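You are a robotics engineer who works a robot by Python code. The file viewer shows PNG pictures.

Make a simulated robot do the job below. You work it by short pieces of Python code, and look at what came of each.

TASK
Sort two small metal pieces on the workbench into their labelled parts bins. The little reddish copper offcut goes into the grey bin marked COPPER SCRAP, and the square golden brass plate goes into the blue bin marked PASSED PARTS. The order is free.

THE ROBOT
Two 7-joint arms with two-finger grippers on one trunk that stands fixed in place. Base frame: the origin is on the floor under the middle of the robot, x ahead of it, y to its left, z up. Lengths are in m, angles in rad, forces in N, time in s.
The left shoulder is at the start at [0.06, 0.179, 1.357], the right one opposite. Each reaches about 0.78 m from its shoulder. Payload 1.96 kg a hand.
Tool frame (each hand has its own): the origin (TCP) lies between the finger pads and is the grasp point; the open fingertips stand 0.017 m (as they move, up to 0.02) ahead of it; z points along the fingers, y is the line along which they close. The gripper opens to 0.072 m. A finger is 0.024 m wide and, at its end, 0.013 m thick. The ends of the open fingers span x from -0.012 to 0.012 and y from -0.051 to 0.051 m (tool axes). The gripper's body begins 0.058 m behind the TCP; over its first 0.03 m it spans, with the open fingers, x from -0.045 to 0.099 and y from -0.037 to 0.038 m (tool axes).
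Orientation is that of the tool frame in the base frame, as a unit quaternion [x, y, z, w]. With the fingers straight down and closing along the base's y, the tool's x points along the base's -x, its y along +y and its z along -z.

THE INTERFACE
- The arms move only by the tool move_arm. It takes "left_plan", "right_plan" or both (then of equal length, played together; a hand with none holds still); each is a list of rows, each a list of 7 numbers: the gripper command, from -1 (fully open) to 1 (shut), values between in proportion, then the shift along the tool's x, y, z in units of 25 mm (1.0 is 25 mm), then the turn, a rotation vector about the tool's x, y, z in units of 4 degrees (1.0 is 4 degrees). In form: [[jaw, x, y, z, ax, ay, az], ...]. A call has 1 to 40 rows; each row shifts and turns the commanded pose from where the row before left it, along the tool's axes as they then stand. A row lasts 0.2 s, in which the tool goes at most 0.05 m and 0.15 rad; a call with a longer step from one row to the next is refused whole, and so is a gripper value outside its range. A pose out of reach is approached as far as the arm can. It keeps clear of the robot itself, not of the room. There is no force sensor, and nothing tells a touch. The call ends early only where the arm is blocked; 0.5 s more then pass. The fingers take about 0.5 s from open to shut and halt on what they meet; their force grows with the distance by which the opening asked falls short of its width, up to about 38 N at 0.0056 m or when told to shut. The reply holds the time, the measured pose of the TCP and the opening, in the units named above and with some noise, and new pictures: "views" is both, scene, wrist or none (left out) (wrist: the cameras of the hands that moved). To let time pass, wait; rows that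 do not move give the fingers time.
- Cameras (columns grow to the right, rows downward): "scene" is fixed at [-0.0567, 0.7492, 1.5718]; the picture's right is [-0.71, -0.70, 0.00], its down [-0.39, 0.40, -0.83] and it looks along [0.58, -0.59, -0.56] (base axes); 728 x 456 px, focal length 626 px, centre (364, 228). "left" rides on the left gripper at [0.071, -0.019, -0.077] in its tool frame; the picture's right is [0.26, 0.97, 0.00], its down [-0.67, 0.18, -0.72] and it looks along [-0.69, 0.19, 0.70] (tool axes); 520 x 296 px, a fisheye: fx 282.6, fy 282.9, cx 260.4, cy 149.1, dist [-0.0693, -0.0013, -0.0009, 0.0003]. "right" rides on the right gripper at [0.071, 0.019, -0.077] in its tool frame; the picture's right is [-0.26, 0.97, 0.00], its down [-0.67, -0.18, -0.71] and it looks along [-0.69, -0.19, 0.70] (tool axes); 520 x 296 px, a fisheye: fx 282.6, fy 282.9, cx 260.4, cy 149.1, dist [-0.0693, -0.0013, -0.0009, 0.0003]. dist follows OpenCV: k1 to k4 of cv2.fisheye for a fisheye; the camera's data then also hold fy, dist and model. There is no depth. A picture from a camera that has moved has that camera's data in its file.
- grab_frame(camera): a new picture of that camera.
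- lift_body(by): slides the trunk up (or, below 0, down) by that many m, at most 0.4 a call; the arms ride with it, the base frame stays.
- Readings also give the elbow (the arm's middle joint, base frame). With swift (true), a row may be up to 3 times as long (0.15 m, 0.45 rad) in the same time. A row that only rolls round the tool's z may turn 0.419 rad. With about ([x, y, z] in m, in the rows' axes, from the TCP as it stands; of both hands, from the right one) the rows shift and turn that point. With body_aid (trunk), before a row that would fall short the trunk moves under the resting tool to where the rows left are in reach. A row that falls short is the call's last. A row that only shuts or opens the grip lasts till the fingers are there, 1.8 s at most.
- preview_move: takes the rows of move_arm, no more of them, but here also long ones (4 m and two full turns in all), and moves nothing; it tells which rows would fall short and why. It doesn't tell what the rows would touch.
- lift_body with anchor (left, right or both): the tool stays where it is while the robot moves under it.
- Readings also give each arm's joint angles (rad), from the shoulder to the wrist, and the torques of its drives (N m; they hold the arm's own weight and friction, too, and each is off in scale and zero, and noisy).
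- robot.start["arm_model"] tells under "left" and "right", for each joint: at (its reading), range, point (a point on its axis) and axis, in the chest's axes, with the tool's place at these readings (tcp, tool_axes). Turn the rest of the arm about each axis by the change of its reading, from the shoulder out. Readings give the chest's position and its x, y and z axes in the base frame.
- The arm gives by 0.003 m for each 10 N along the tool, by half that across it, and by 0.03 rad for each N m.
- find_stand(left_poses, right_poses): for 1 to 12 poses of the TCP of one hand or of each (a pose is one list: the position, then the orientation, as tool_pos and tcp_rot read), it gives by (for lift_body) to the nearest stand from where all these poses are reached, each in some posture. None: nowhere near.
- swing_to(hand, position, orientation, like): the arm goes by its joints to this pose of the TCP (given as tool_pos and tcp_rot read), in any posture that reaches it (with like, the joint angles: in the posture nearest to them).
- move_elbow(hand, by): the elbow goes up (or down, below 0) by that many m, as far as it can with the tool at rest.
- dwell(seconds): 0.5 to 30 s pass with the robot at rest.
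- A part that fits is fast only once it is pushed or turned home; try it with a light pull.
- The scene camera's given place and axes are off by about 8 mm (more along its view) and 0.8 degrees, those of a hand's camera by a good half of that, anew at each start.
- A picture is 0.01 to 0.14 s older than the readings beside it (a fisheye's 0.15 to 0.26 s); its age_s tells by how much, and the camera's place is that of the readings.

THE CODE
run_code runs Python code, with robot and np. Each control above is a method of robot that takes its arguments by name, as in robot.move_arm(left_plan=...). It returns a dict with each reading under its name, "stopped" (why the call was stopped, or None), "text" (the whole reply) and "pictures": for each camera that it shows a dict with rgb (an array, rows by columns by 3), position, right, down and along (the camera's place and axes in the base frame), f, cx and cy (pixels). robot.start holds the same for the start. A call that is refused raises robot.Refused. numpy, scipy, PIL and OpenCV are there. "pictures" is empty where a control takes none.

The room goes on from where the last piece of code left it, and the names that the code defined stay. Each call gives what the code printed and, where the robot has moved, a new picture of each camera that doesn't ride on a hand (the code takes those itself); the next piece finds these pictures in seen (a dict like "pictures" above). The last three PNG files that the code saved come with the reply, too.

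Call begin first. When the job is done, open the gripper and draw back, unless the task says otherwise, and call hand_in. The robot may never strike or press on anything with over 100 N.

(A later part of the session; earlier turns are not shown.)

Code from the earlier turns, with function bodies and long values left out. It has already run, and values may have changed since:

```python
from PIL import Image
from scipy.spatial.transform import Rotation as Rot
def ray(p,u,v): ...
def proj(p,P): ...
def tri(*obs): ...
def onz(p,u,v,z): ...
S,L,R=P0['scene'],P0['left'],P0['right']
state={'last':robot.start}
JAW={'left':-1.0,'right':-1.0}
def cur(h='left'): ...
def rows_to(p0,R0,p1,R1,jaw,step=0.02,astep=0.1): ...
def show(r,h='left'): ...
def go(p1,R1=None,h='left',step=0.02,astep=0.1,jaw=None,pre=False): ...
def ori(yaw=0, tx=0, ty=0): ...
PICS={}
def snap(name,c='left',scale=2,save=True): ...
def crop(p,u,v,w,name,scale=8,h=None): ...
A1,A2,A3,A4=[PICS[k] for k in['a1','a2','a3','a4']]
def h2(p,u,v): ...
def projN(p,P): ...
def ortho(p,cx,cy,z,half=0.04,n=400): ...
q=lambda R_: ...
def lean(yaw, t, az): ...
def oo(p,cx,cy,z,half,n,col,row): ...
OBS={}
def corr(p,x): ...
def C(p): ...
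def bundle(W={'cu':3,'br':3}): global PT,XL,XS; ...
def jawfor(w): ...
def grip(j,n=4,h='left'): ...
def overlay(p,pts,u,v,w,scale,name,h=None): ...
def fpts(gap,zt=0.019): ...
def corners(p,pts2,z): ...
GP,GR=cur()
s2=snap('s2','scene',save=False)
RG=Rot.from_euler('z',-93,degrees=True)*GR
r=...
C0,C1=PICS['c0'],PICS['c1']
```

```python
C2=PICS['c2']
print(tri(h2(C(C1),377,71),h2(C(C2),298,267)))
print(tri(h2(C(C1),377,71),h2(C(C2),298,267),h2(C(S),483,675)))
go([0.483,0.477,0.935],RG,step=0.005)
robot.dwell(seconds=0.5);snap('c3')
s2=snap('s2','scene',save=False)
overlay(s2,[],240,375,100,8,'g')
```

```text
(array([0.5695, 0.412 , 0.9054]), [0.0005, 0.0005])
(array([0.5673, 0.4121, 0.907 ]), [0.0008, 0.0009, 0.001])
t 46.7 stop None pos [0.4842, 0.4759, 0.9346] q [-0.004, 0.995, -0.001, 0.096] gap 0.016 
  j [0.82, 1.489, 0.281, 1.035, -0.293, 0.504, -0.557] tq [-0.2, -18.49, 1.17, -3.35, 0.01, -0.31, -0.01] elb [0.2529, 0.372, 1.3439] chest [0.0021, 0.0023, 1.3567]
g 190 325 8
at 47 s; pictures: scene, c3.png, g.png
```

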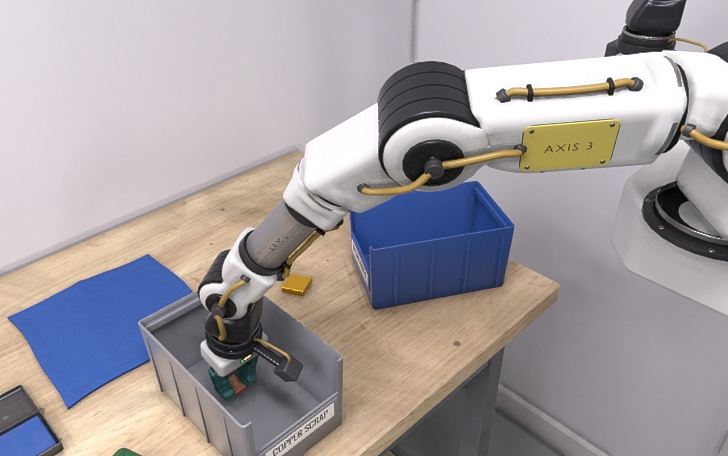

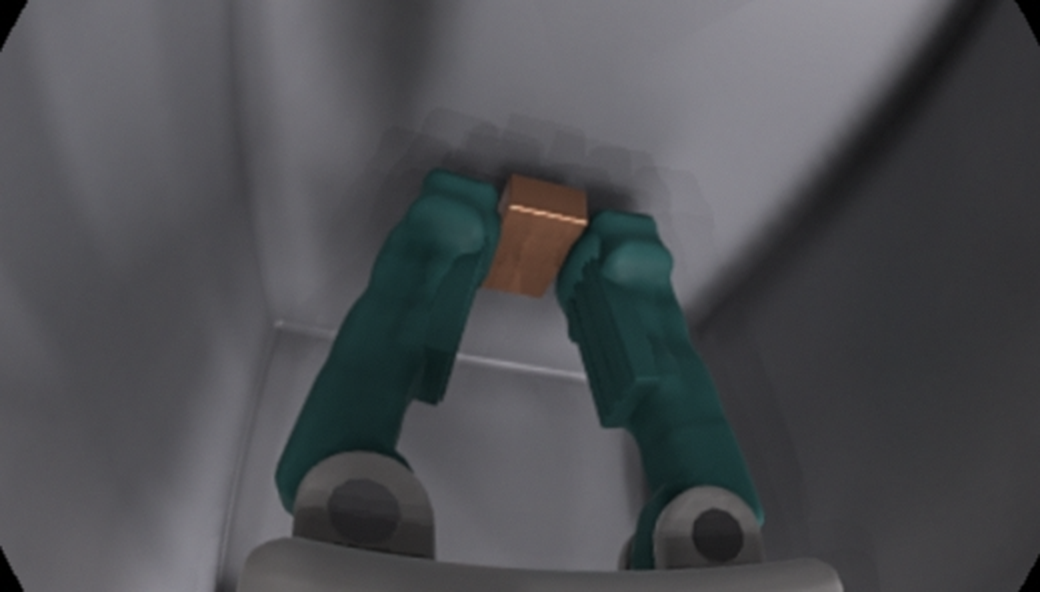

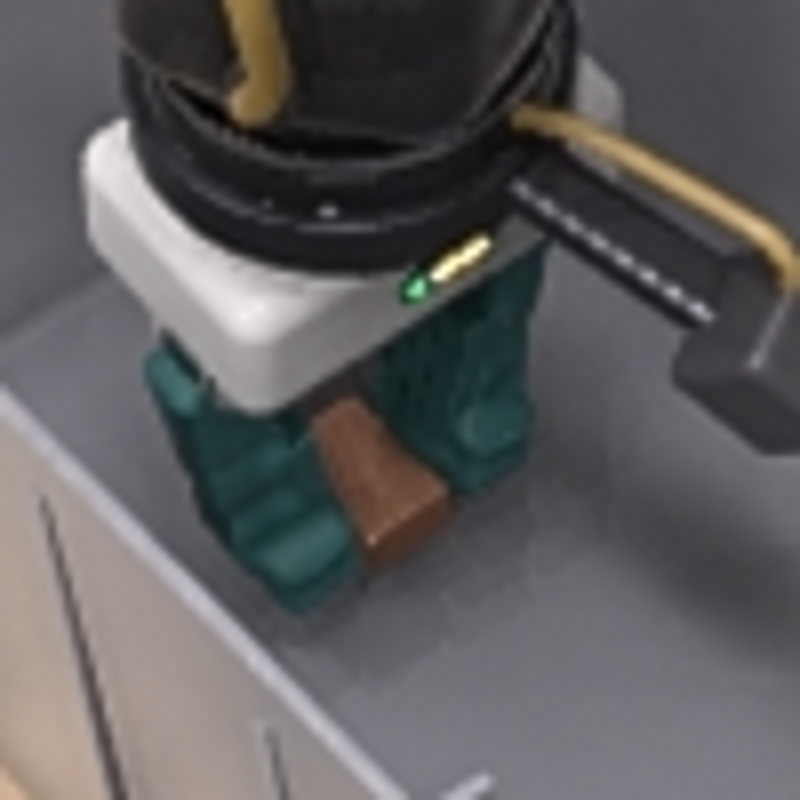

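```python
p,R_=cur()
go([p[0],p[1],0.9275],R_,step=0.003)
robot.dwell(seconds=0.5);snap('c4')
```

```text
t 48.2 stop None pos [0.4824, 0.4774, 0.9267] q [-0.004, 0.995, 0.0, 0.096] gap 0.016 
  j [0.817, 1.51, 0.279, 1.016, -0.293, 0.501, -0.56] tq [-0.27, -17.37, 1.46, -3.68, 0.1, -0.14, -0.05] elb [0.2521, 0.3701, 1.3396] chest [0.002, 0.0022, 1.3567]
at 49 s; pictures: scene, c4.png
```

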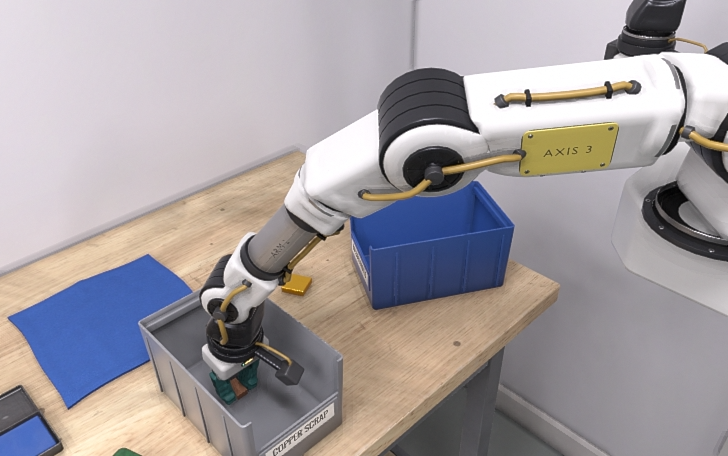

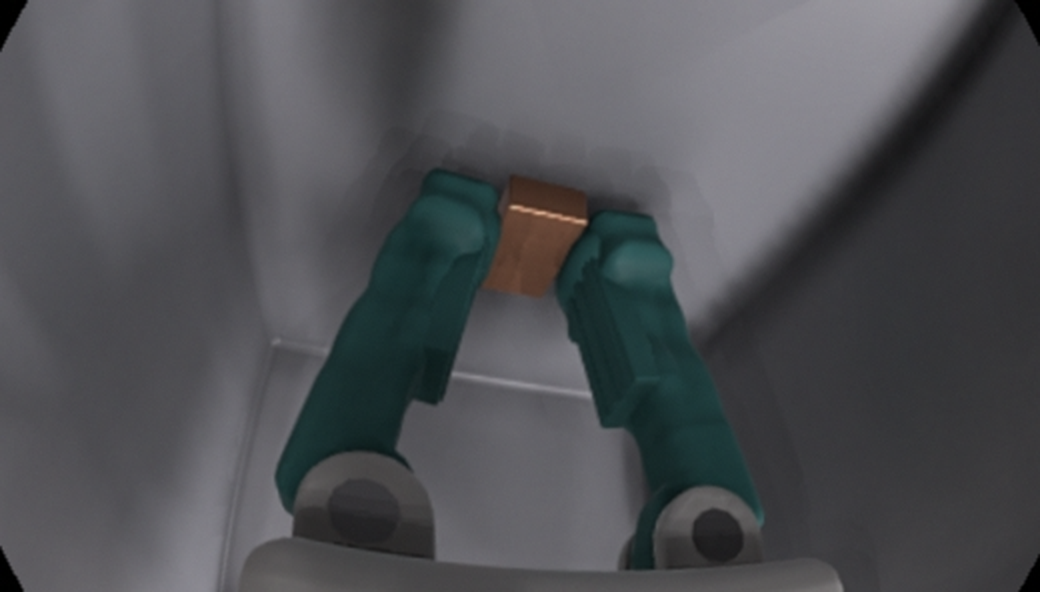

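```python
rows=[[jawfor(w),0,0,0,0,0,0] for w in(0.012,0.018,0.024,0.032,0.036,0.036)]
JAW['left']=jawfor(0.036)
r=robot.move_arm(left_plan=rows);state['last']=r;show(r)
robot.dwell(seconds=0.5);snap('c5')
go([0.483,0.477,0.96],RG,step=0.008)
snap('c6')
go([0.483,0.477,1.085],RG,step=0.015)
```

```text
t 50.6 stop None pos [0.4823, 0.4774, 0.9268] q [-0.004, 0.995, 0.0, 0.097] gap 0.0355 
  j [0.817, 1.51, 0.279, 1.018, -0.293, 0.497, -0.56] tq [0.05, -17.23, 1.28, -3.62, 0.06, -0.19, -0.01] elb [0.2532, 0.3691, 1.3413] chest [0.0019, 0.0021, 1.3567]
t 52.6 stop None pos [0.483, 0.4753, 0.96] q [-0.001, 0.996, 0.004, 0.093] gap 0.0355 
  j [0.819, 1.391, 0.271, 1.134, -0.293, 0.497, -0.539] tq [-0.06, -17.68, 1.23, -3.4, 0.06, -0.16, -0.01] elb [0.2527, 0.3717, 1.3732] chest [0.0019, 0.0022, 1.3567]
t 55.0 stop None pos [0.4827, 0.477, 1.0863] q [-0.005, 0.995, 0.0, 0.097] gap 0.0355 
  j [0.894, 1.026, 0.344, 1.389, -0.286, 0.62, -0.501] tq [0.12, -16.32, 1.46, -4.07, 0.12, -0.12, -0.04] elb [0.225, 0.363, 1.4676] chest [0.0019, 0.0004, 1.3561]
at 55 s; pictures: scene, c5.png, c6.png
```

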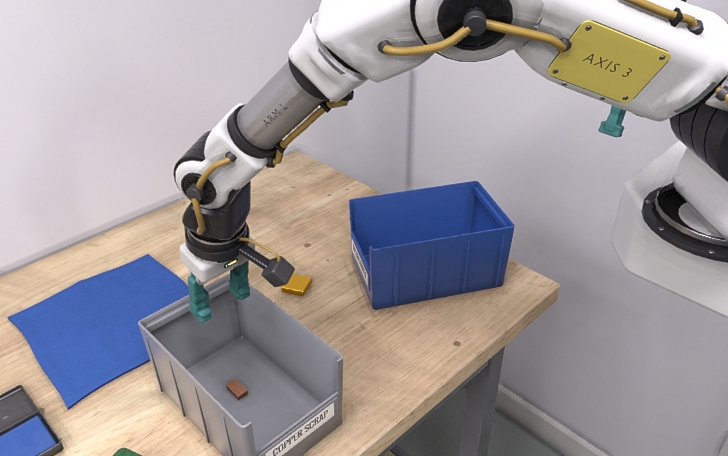

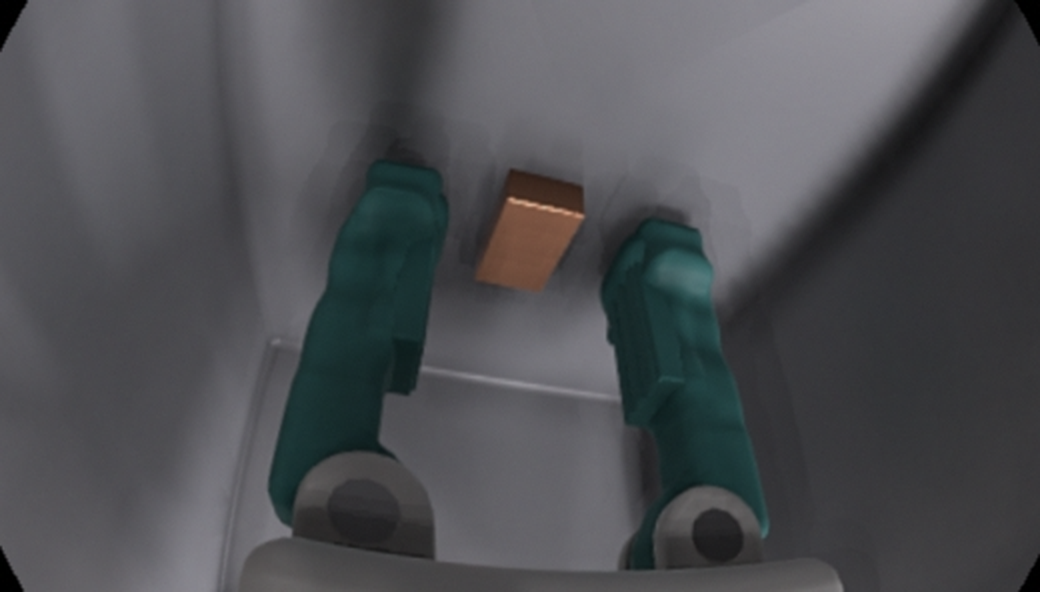

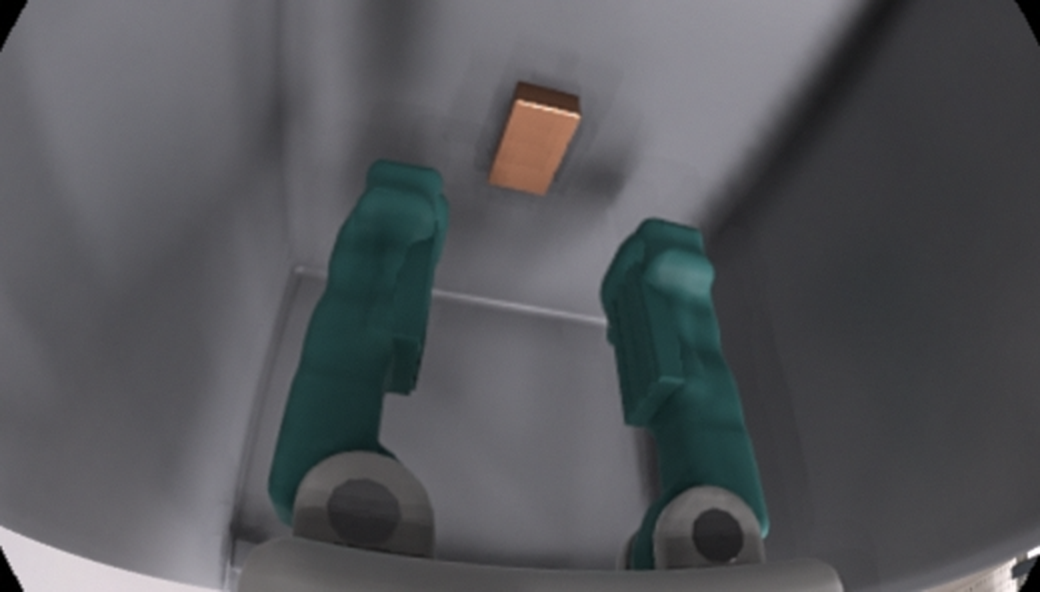

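```python
go([0.50,0.33,1.16],RG,jaw=-1.0)
r=robot.lift_body(by=-0.07);state['last']=r;show(r);print(r['right_tool_pos'])
def goyaw(P,yaws,t,az,pre=False):
    p0,R0=cur();rows=[];n=len(yaws);pa=p0
    for i,y in enumerate(yaws):
        pb=p0+(np.array(P)-p0)*(i+1)/n;Rb=lean(y,t,az)
        rows+=rows_to(pa,R0,pb,Rb,JAW['left'],0.02,0.1);pa,R0=pb,Rb
    if pre:
        r=robot.preview_move(left_plan=rows);print(r['text']);return r
    r=robot.move_arm(left_plan=rows);state['last']=r;show(r);return r
r=goyaw([0.56,0.31,1.08],[-40,-80,-117],15,20,pre=True)
if 'every row' in r['text']:
    goyaw([0.56,0.31,1.08],[-40,-80,-117],15,20)
    robot.dwell(seconds=0.5);D1=snap('d1')
    Image.fromarray(D1['rgb'][::-1,::-1]).resize((1560,888),Image.LANCZOS).save('d1r.png')
```

```text
t 57.4 stop None pos [0.4993, 0.331, 1.159] q [0.0, 0.995, 0.0, 0.096] gap 0.0715 
  j [0.628, 0.675, 0.335, 1.742, -0.25, 0.583, -0.185] tq [0.38, -14.88, 1.12, -3.84, 0.1, -0.31, -0.06] elb [0.2228, 0.281, 1.5461] chest [0.002, 0.0002, 1.3561]
t 58.8 stop None pos [0.4991, 0.3301, 1.0906] q [-0.001, 0.995, -0.001, 0.096] gap 0.0715 
  j [0.641, 0.686, 0.349, 1.738, -0.269, 0.583, -0.173] tq [-0.22, -14.01, 1.12, -4.23, -0.01, -0.36, 0.0] elb [0.227, 0.2882, 1.477] chest [0.0016, 0.0021, 1.2898]
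[0.2585, -0.0583, 1.1498]
every row is in reach
t 63.6 stop None pos [0.5614, 0.3111, 1.0802] q [0.847, 0.516, 0.128, 0.026] gap 0.0715 
  j [0.719, 0.911, 0.66, 1.539, -0.853, 0.7, -1.749] tq [-0.15, -15.82, 2.47, -3.7, -0.22, -0.42, -0.02] elb [0.2478, 0.3135, 1.4301] chest [0.0021, 0.0004, 1.2857]
at 64 s; pictures: scene, d1.png, d1r.png
```

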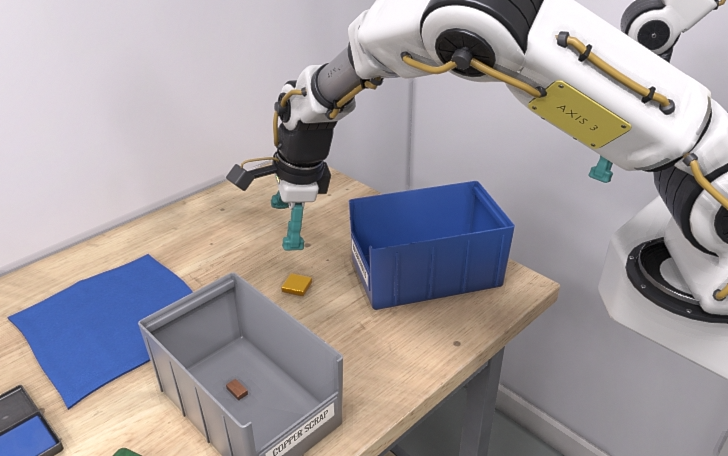

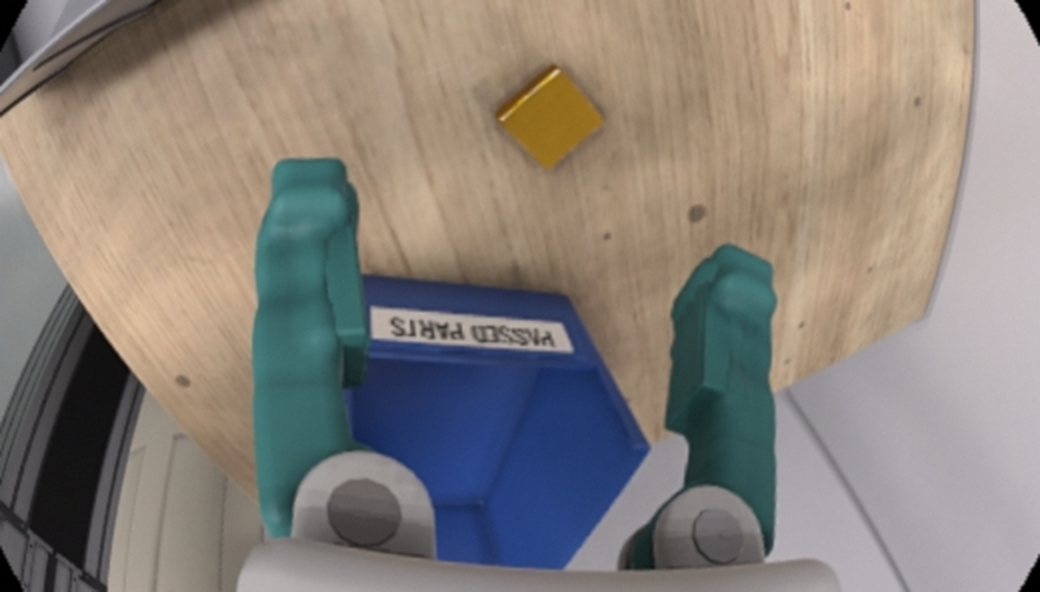

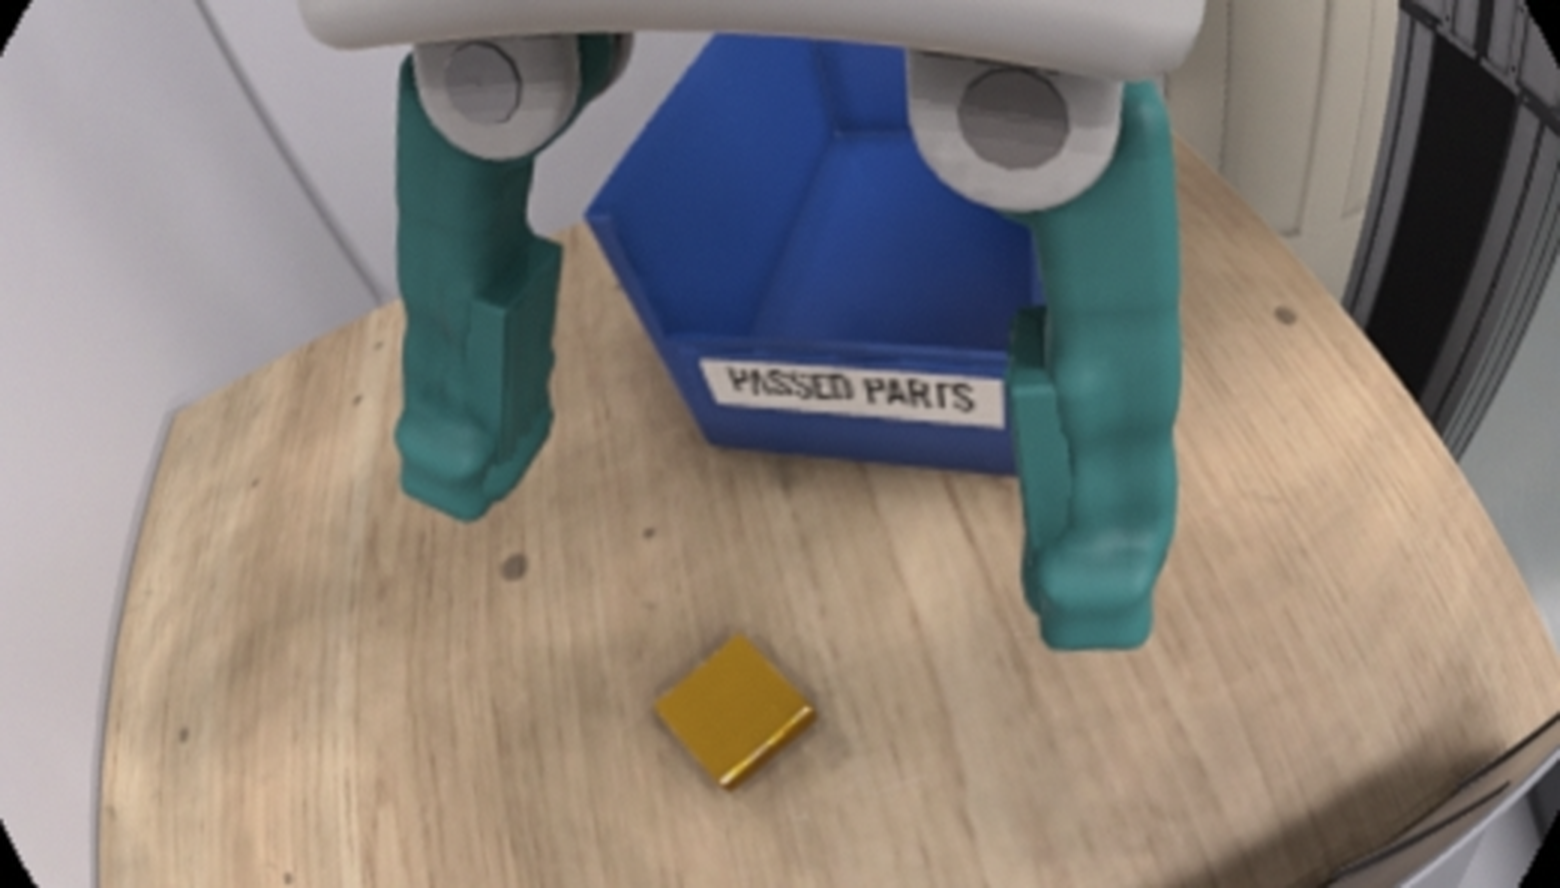

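```python
cs=[onz(D1,*h2(D1,u,v)[1:],0.909) for u,v in[(556,68),(604,119),(548,168),(498,117)]]
uv=proj(D1,np.mean(cs,0));OBS['br'].append((D1,uv[0],uv[1]))
OBS['knot2'].append(h2(D1,697,213));OBS['knot'].append(h2(D1,183,381));OBS['btff'].append(h2(D1,650,447))
OBS['knot2'].append(h2(C1,99,168))
bundle()
RB=lean(-153,11,27)
r=go([0.60,0.268,1.01],RB,pre=True)
if 'every row' in r['text']:
    go([0.60,0.268,1.01],RB,step=0.012)
    robot.dwell(seconds=0.5);D2=snap('d2')
    go([0.612,0.273,0.923],RB,pre=True)
    o=[ortho(C(p),0.61,0.271,PT['br'][2],half=0.04,n=400) for p in (A2,D1,D2)]
    Image.fromarray(np.hstack(o)).save('o2.png')
```

```text
XL [-0.001  -0.0041 -0.0014 -0.007   0.0042  0.0032] XS [-0.0011  0.0002 -0.005  -0.0078 -0.0262 -0.0041]
cu [0.3732 0.3612 0.9087] sd [0.0005 0.0006 0.0022] [0.7, 0.2, 0.9, 1.0, 1.0, 0.3, 0.4, 0.3]
br [0.6094 0.272  0.909 ] sd [0.0012 0.0007 0.0029] [0.4, 0.5, 0.5, 0.4, 0.6]
cloth [0.8641 0.406  0.9043] sd [0.0044 0.0017 0.0034] [0.6, 0.4, 0.3, 0.4, 0.3, 0.3, 0.4]
cloth2 [0.6189 0.4123 0.9051] sd [0.0028 0.0019 0.0029] [1.0, 0.7, 0.0, 0.4, 0.4, 0.8, 0.6]
knot [0.3352 0.1858 0.9011] sd [0.001  0.0011 0.003 ] [0.4, 0.5, 0.6, 0.3]
knot2 [0.6904 0.1818 0.8995] sd [0.0024 0.002  0.0036] [0.4, 0.4, 0.5, 1.2]
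gbt [0.5725 0.4049 1.0266] sd [0.0015 0.0011 0.002 ] [0.7, 1.4, 0.5, 0.5, 0.4, 0.6, 1.0]
gbtl [0.5727 0.5494 1.0256] sd [0.0014 0.0017 0.0021] [0.2, 0.8, 1.2, 0.6, 0.4, 0.4]
gft [0.3433 0.406  1.0245] sd [0.0006 0.0009 0.002 ] [0.8, 1.3, 1.1, 0.4, 0.3, 1.6, 1.1]
gftl [0.3444 0.5461 1.0251] sd [0.001  0.0015 0.0023] [1.9, 1.3, 1.0, 0.3, 0.6, 2.5]
btff [0.6017 0.1546 1.0242] sd [0.002  0.0014 0.0026] [1.0, 0.2, 0.6, 0.5, 1.5, 1.0, 1.8]
btbn [0.3647 0.02   1.0189] sd [0.0034 0.0072 0.0062] [1.2, 0.4, 0.9, 0.2]
btbf [ 0.5015 -0.066   1.0073] sd [0.0177 0.0249 0.0193] [0.1, 0.1]
btfn [0.4753 0.2256 1.0231] sd [0.0017 0.0009 0.0029] [0.8, 0.9, 1.0]
every row is in reach
t 66.3 stop None pos [0.5994, 0.267, 1.0095] q [0.967, 0.235, 0.091, -0.025] gap 0.0715 
  j [0.513, 1.206, 0.635, 1.213, -0.925, 0.819, -2.314] tq [-0.26, -16.74, 2.56, -3.7, -0.16, -0.12, -0.02] elb [0.2997, 0.2886, 1.3575] chest [0.0018, 0.0015, 1.2854]
every row is in reach
at 67 s; pictures: scene, d2.png, o2.png
```

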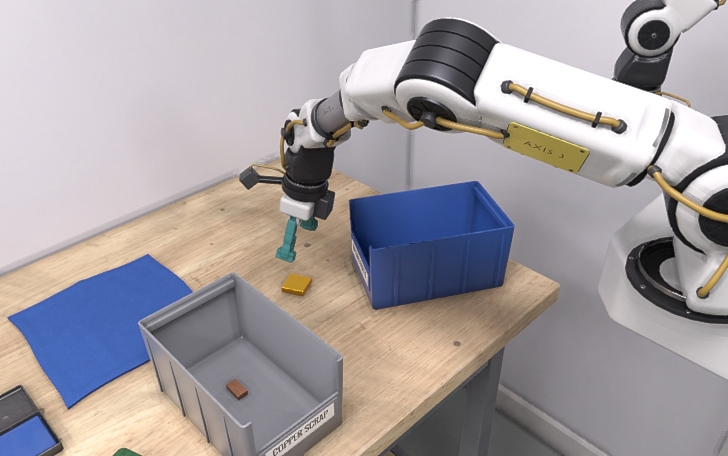

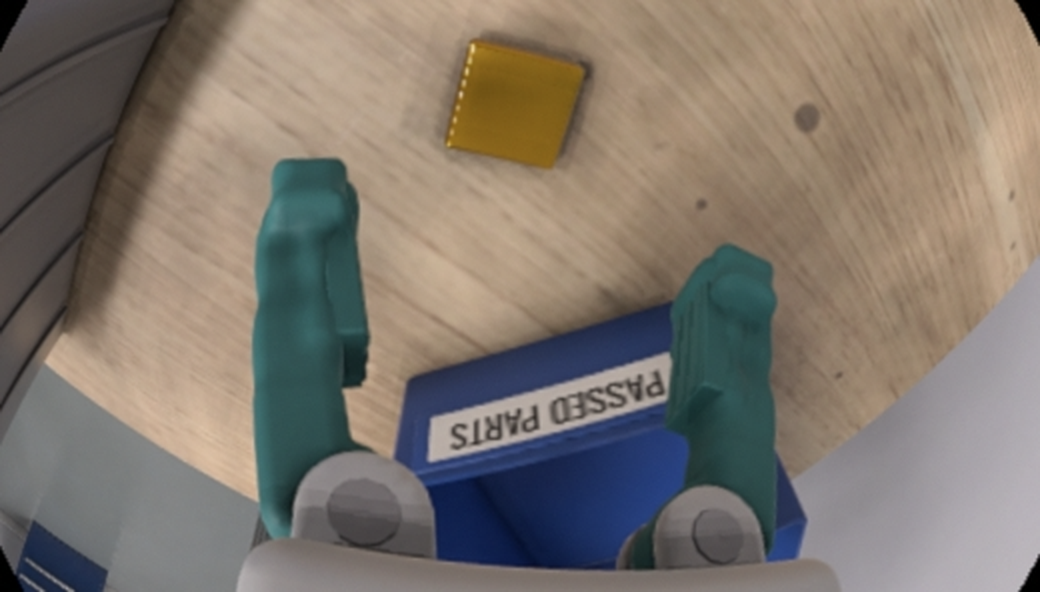

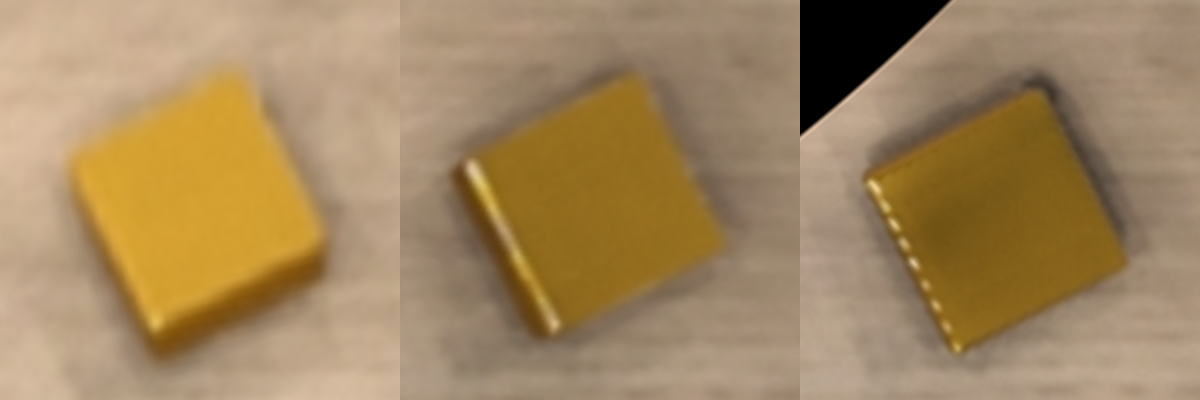

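```python
go([0.608,0.2715,0.94],RB,step=0.01,jaw=jawfor(0.062))
robot.dwell(seconds=0.5);D3=snap('d3')
p,R_=cur()
Image.fromarray(ortho(C(D3),0.608,0.2715,0.908,half=0.05,n=500)).save('o2.png')
s2=snap('s2','scene',save=False)
overlay(s2,fpts(0.062),305,265,130,6,'g')
```

```text
t 68.8 stop None pos [0.6081, 0.273, 0.9399] q [0.968, 0.231, 0.093, -0.022] gap 0.0617 
  j [0.456, 1.415, 0.588, 1.016, -0.944, 0.759, -2.37] tq [-0.41, -17.42, 2.2, -3.63, -0.21, -0.36, 0.0] elb [0.3127, 0.2812, 1.3] chest [0.0022, 0.0014, 1.2854]
g 240 200 6
at 69 s; pictures: scene, d3.png, o2.png, g.png
```

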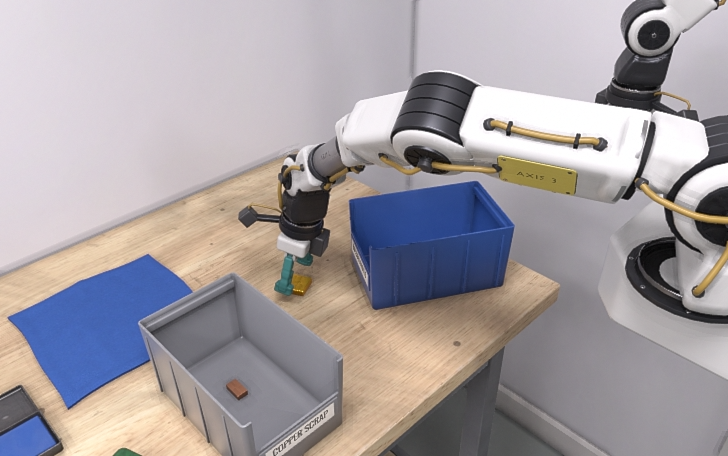

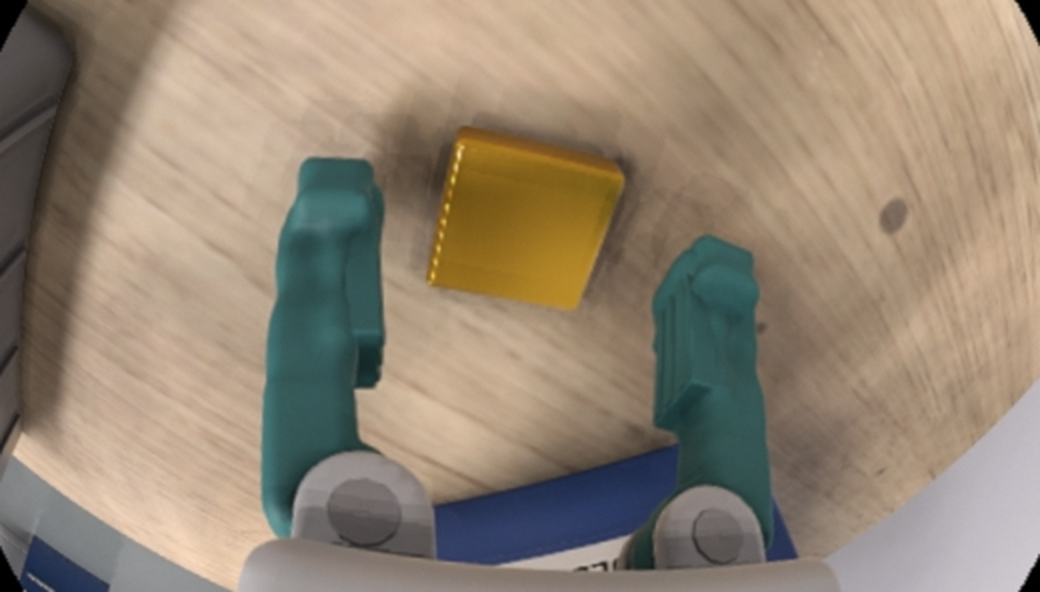

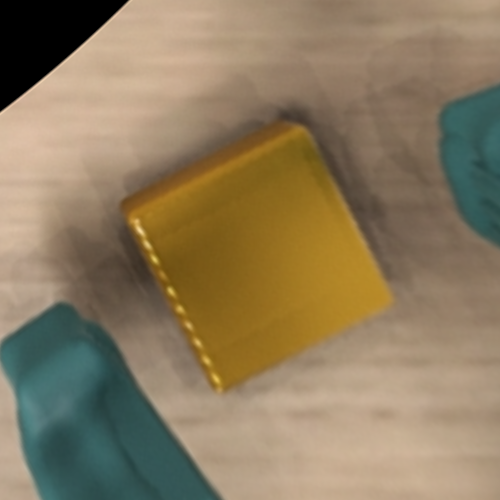

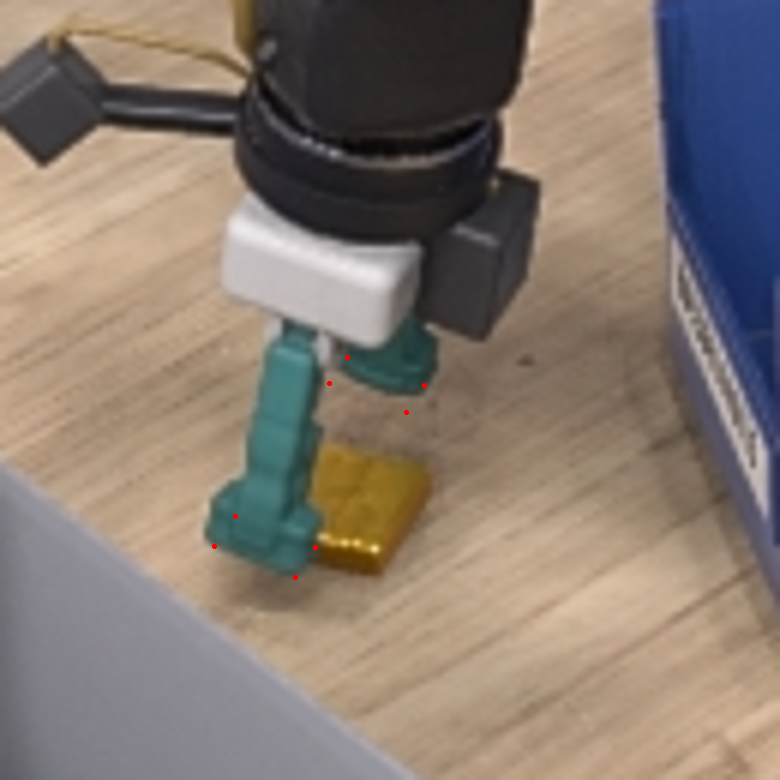

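```python
go([0.6065,0.2697,0.9238],RB,step=0.004)
r=robot.dwell(seconds=0.5);state['last']=r;show(r);D4=snap('d4')
s2=snap('s2','scene',save=False)
overlay(s2,[],300,275,90,9,'g')
```

```text
t 71.2 stop None pos [0.6071, 0.2687, 0.9238] q [0.967, 0.235, 0.094, -0.023] gap 0.0617 
  j [0.438, 1.456, 0.574, 0.983, -0.946, 0.744, -2.358] tq [0.34, -17.62, 2.33, -3.54, -0.11, -0.19, -0.05] elb [0.3136, 0.2771, 1.2851] chest [0.0021, 0.0013, 1.2854]
t 71.7 stop None pos [0.607, 0.2685, 0.9237] q [0.967, 0.235, 0.094, -0.023] gap 0.0617 
  j [0.438, 1.456, 0.574, 0.984, -0.946, 0.742, -2.358] tq [0.11, -18.03, 2.3, -3.44, -0.15, -0.18, -0.02] elb [0.3136, 0.2771, 1.2851] chest [0.0021, 0.0013, 1.2854]
g 255 230 9
at 72 s; pictures: scene, d4.png, g.png
```

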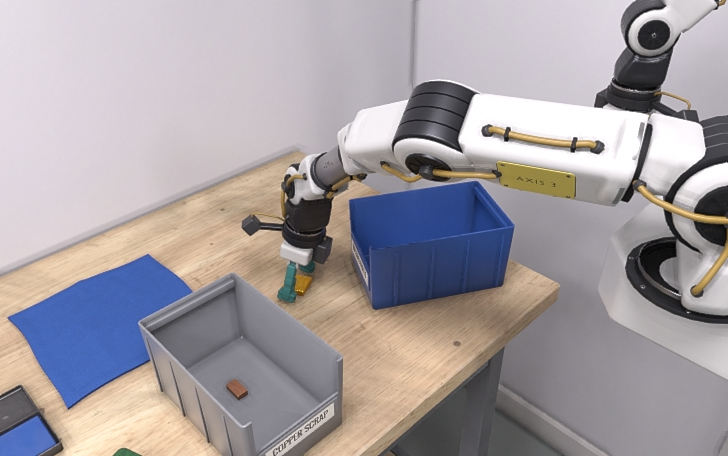

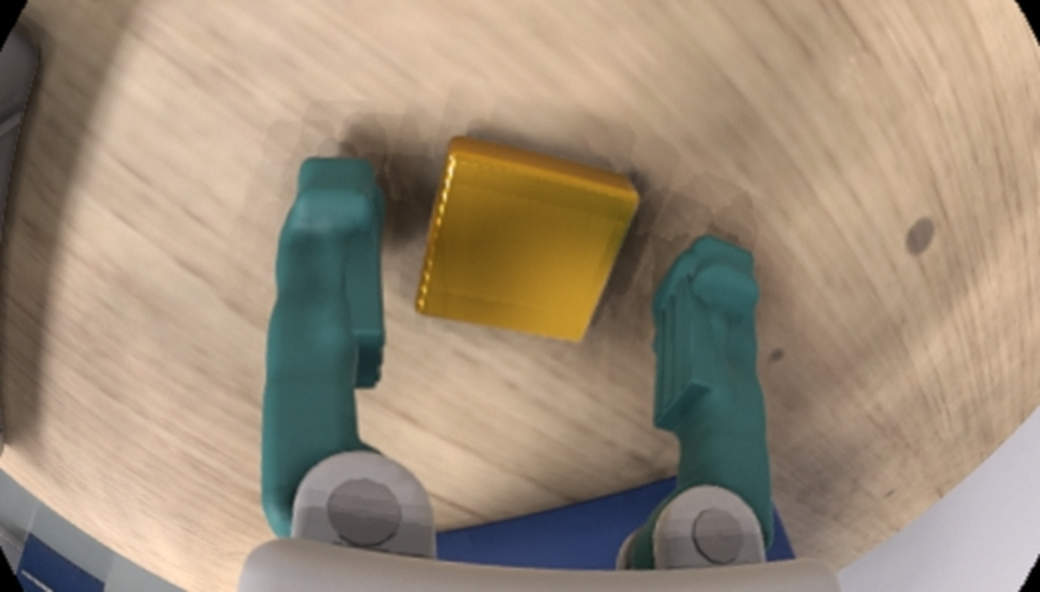

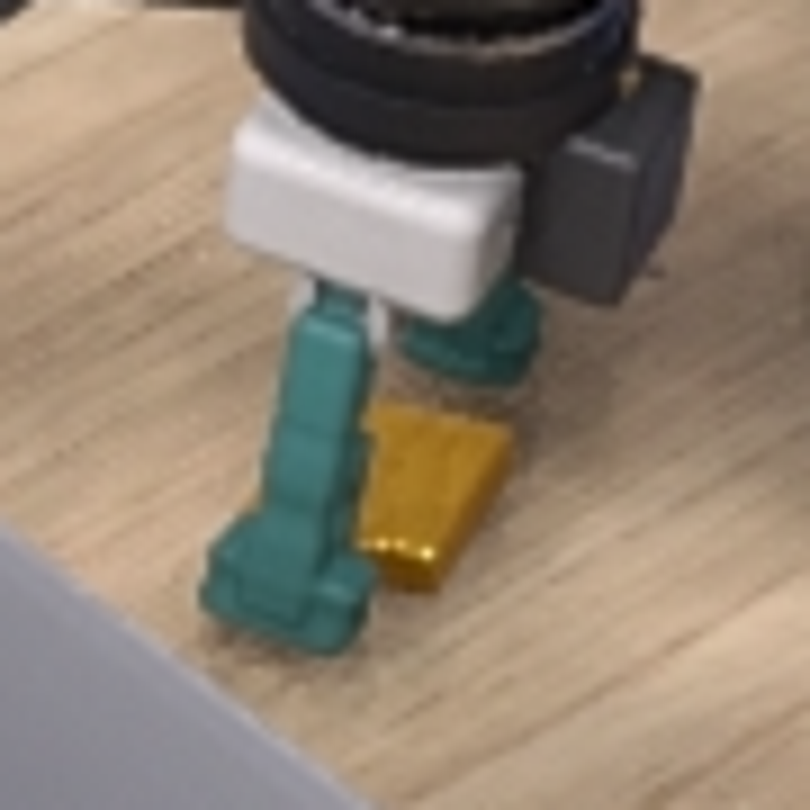

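```python
p,R_=cur()
go(p+[0,0,-0.001],R_)
rows=[[jawfor(w),0,0,0,0,0,0] for w in(0.054,0.047,0.042,0.037,0.032,0.025)]+[[1,0,0,0,0,0,0]]*2
JAW['left']=1.0
r=robot.move_arm(left_plan=rows);state['last']=r;show(r)
robot.dwell(seconds=0.5);snap('d5')
GP2,GR2=cur()
if 0.03<r['left_finger_gap']<0.045:
    go(GP2+[0,0,0.015],GR2,step=0.004)
    robot.dwell(seconds=0.5);snap('d6')
s2=snap('s2','scene',save=False)
overlay(s2,[],300,275,90,9,'g')
```

```text
t 72.4 stop None pos [0.6053, 0.2696, 0.9223] q [0.967, 0.235, 0.094, -0.023] gap 0.0617 
  j [0.438, 1.457, 0.572, 0.988, -0.948, 0.738, -2.354] tq [-0.55, -17.72, 2.48, -3.36, -0.05, -0.11, -0.07] elb [0.3136, 0.2771, 1.2851] chest [0.002, 0.0013, 1.2854]
t 75.6 stop None pos [0.6061, 0.2698, 0.921] q [0.967, 0.235, 0.093, -0.022] gap 0.0401 
  j [0.438, 1.463, 0.576, 0.977, -0.944, 0.742, -2.363] tq [-0.25, -17.83, 2.37, -3.26, -0.03, -0.34, 0.0] elb [0.316, 0.2774, 1.2888] chest [0.002, 0.0014, 1.2854]
t 77.3 stop None pos [0.6051, 0.2712, 0.9382] q [0.967, 0.236, 0.093, -0.021] gap 0.0401 
  j [0.454, 1.41, 0.579, 1.03, -0.937, 0.749, -2.354] tq [0.22, -18.53, 2.6, -4.0, -0.1, -0.23, -0.05] elb [0.3118, 0.2809, 1.3021] chest [0.0022, 0.0014, 1.2854]
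g 255 230 9
at 78 s; pictures: scene, d5.png, d6.png, g.png
```

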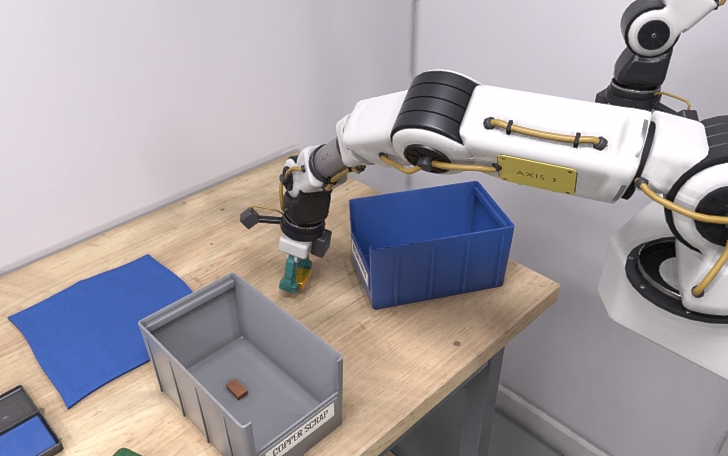

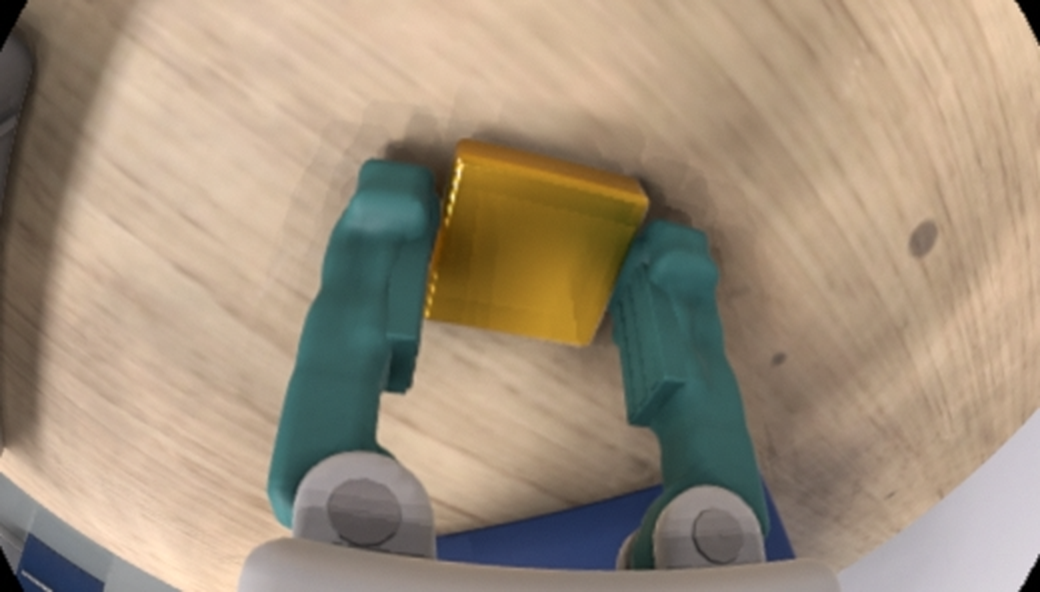

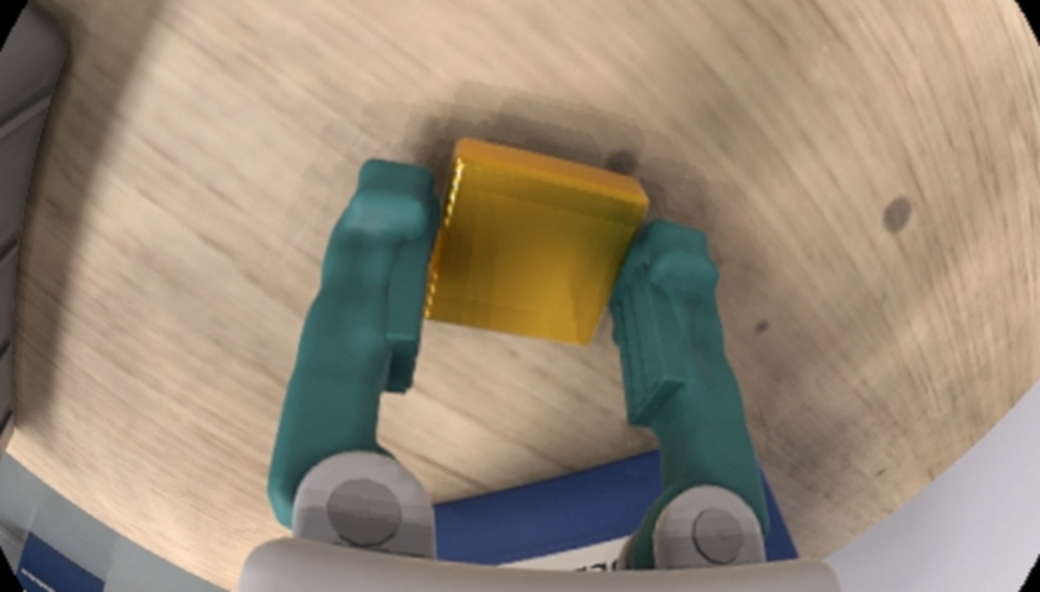

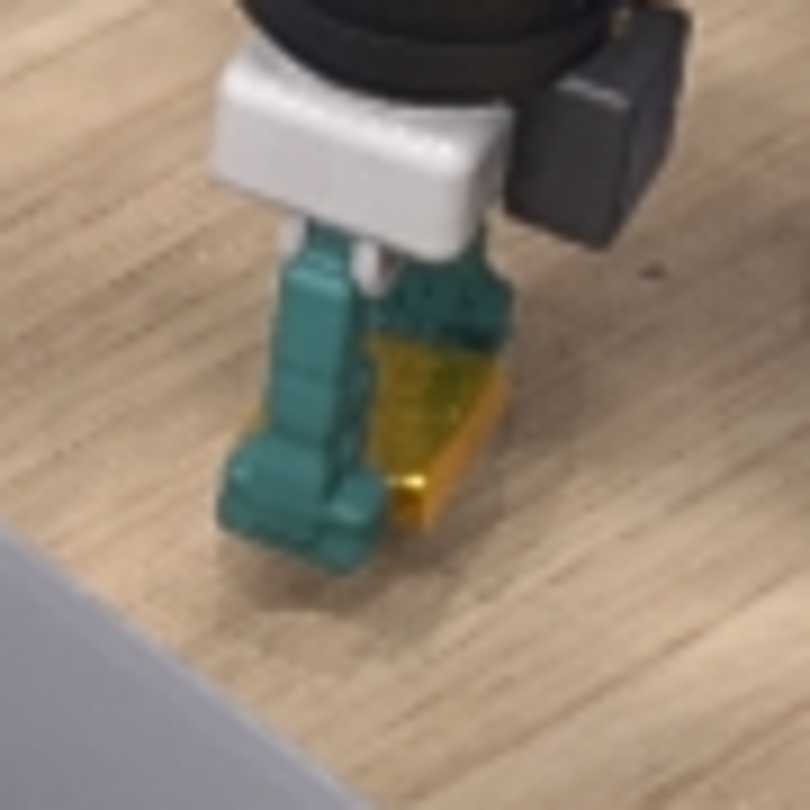

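```python
r=go([0.595,0.268,1.075],GR2,pre=True)
if 'every row' in r['text']:
    go([0.595,0.268,1.075],GR2,step=0.012)
    RP=Rot.from_euler('z',34,degrees=True)*GR2
    r=go([0.54,0.19,1.08],RP,pre=True)
    if 'every row' in r['text']:
        go([0.54,0.19,1.08],RP,step=0.012,astep=0.07)
        robot.dwell(seconds=0.5);snap('e0')
        r=go([0.48,0.087,1.075],RP,pre=True)
        if 'every row' in r['text']:
            go([0.48,0.087,1.075],RP,step=0.012)
            robot.dwell(seconds=0.5);snap('e1')
            go([0.48,0.087,0.927],RP,pre=True)
```

```text
every row is in reach
t 80.6 stop None pos [0.5951, 0.2662, 1.0751] q [0.967, 0.236, 0.093, -0.021] gap 0.0401 
  j [0.51, 1.016, 0.595, 1.297, -0.752, 0.859, -2.389] tq [-0.3, -17.14, 2.68, -4.48, -0.13, -0.19, -0.06] elb [0.2838, 0.2802, 1.4023] chest [0.002, 0.0012, 1.2854]
every row is in reach
t 82.8 stop None pos [0.5403, 0.1899, 1.0802] q [0.858, 0.504, 0.086, -0.048] gap 0.0401 
  j [0.281, 0.813, 0.436, 1.58, -0.691, 0.82, -1.578] tq [0.89, -16.64, 1.84, -4.09, -0.23, -0.01, -0.05] elb [0.2759, 0.228, 1.4513] chest [0.0024, -0.0002, 1.286]
every row is in reach
t 85.9 stop None pos [0.4801, 0.0877, 1.0734] q [0.856, 0.508, 0.081, -0.048] gap 0.0401 
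  j [0.065, 0.714, 0.443, 1.785, -0.7, 0.777, -1.269] tq [0.76, -14.58, 1.7, -4.07, -0.21, 0.1, -0.07] elb [0.2604, 0.1791, 1.4681] chest [0.0023, -0.0003, 1.286]
every row is in reach
at 86 s; pictures: scene, e0.png, e1.png
```

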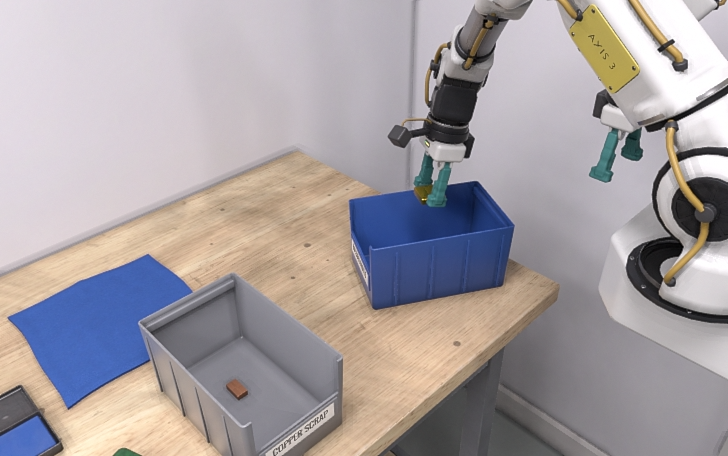

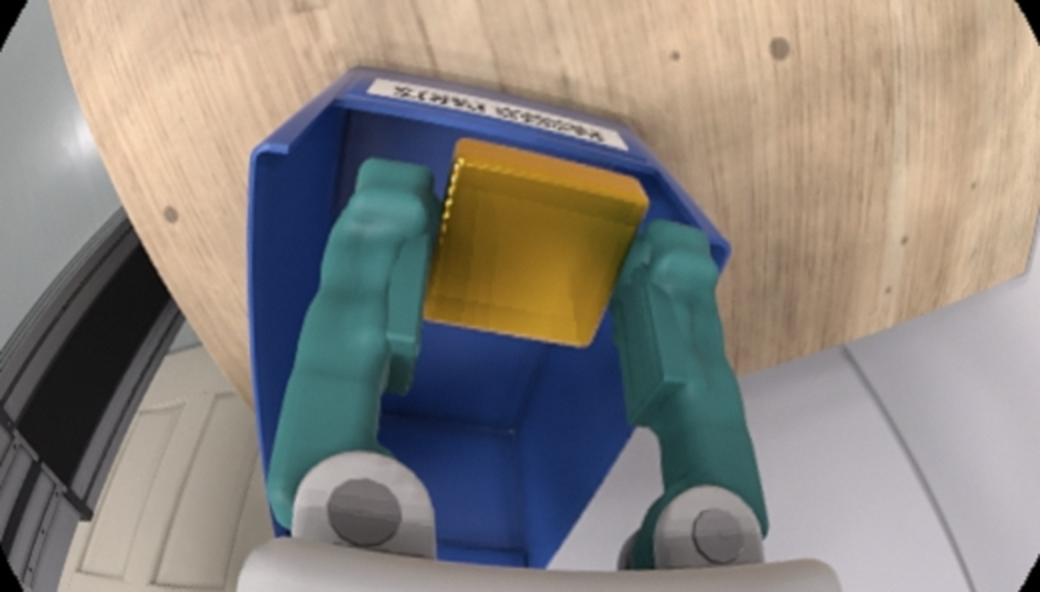

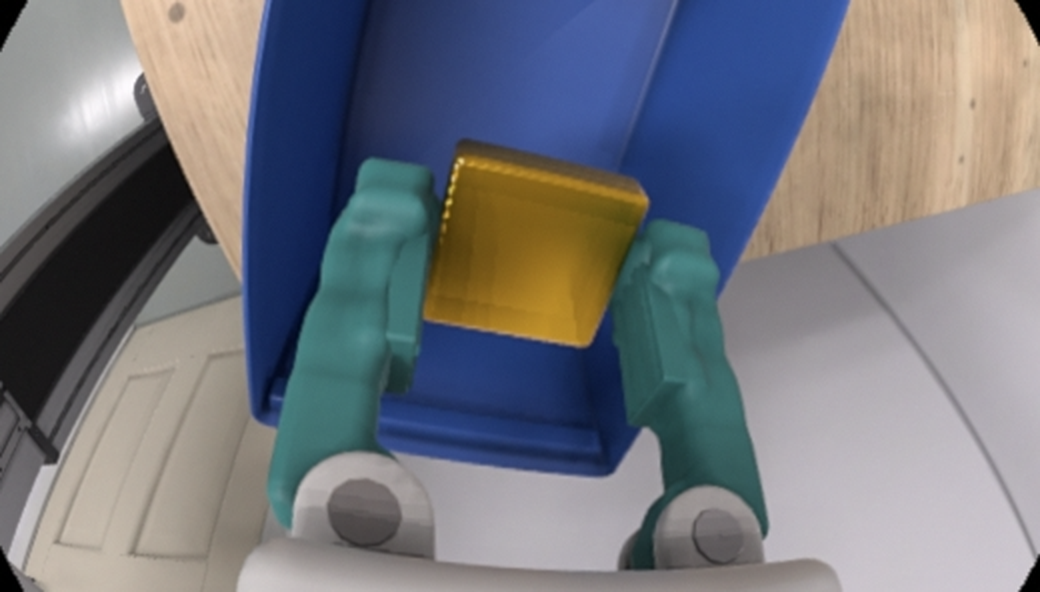

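```python
E0,E1=PICS['e0'],PICS['e1']
f=corners(E0,[(251,150),(732,249)],1.025);b=corners(E1,[(252,418),(613,476)],1.025)
print(f,b,corners(E1,[(268,0),(850,0)],1.025))
cen=np.vstack([f,b]).mean(0);ax=f.mean(0)-b.mean(0);print(cen,np.degrees(np.arctan2(ax[1],ax[0])),np.linalg.norm(ax))
if np.linalg.norm(cen[:2]-[0.4816,0.0907])<0.01:
    T=cen[:2]-0.003*ax[:2]/np.linalg.norm(ax)
    go([T[0],T[1],1.01],RP,step=0.01)
    snap('e2')
    go([T[0],T[1],0.95],RP,step=0.008)
    robot.dwell(seconds=0.5);snap('e3')
```

```text
[[0.4718 0.2243 1.025 ]
 [0.6017 0.1519 1.025 ]] [[ 0.3603  0.0242  1.025 ]
 [ 0.4907 -0.0493  1.025 ]] [[0.4362 0.1573 1.025 ]
 [0.5895 0.1255 1.025 ]]
[0.4811 0.0878 1.025 ] 61.00817133615304 0.22941499637151952
t 88.4 stop None pos [0.4783, 0.0841, 1.0101] q [0.856, 0.508, 0.081, -0.048] gap 0.0401 
  j [-0.012, 0.871, 0.353, 1.747, -0.789, 0.66, -1.173] tq [-0.15, -15.19, 1.33, -3.31, -0.29, 0.09, 0.01] elb [0.2876, 0.162, 1.4345] chest [0.0022, -0.0004, 1.286]
t 90.4 stop None pos [0.4809, 0.0862, 0.9508] q [0.855, 0.509, 0.085, -0.05] gap 0.0401 
  j [-0.079, 1.038, 0.271, 1.66, -0.853, 0.572, -1.105] tq [-0.19, -16.74, 0.98, -3.0, -0.23, 0.18, 0.0] elb [0.3078, 0.1491, 1.3924] chest [0.0026, -0.0003, 1.286]
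at 91 s; pictures: scene, e2.png, e3.png
```

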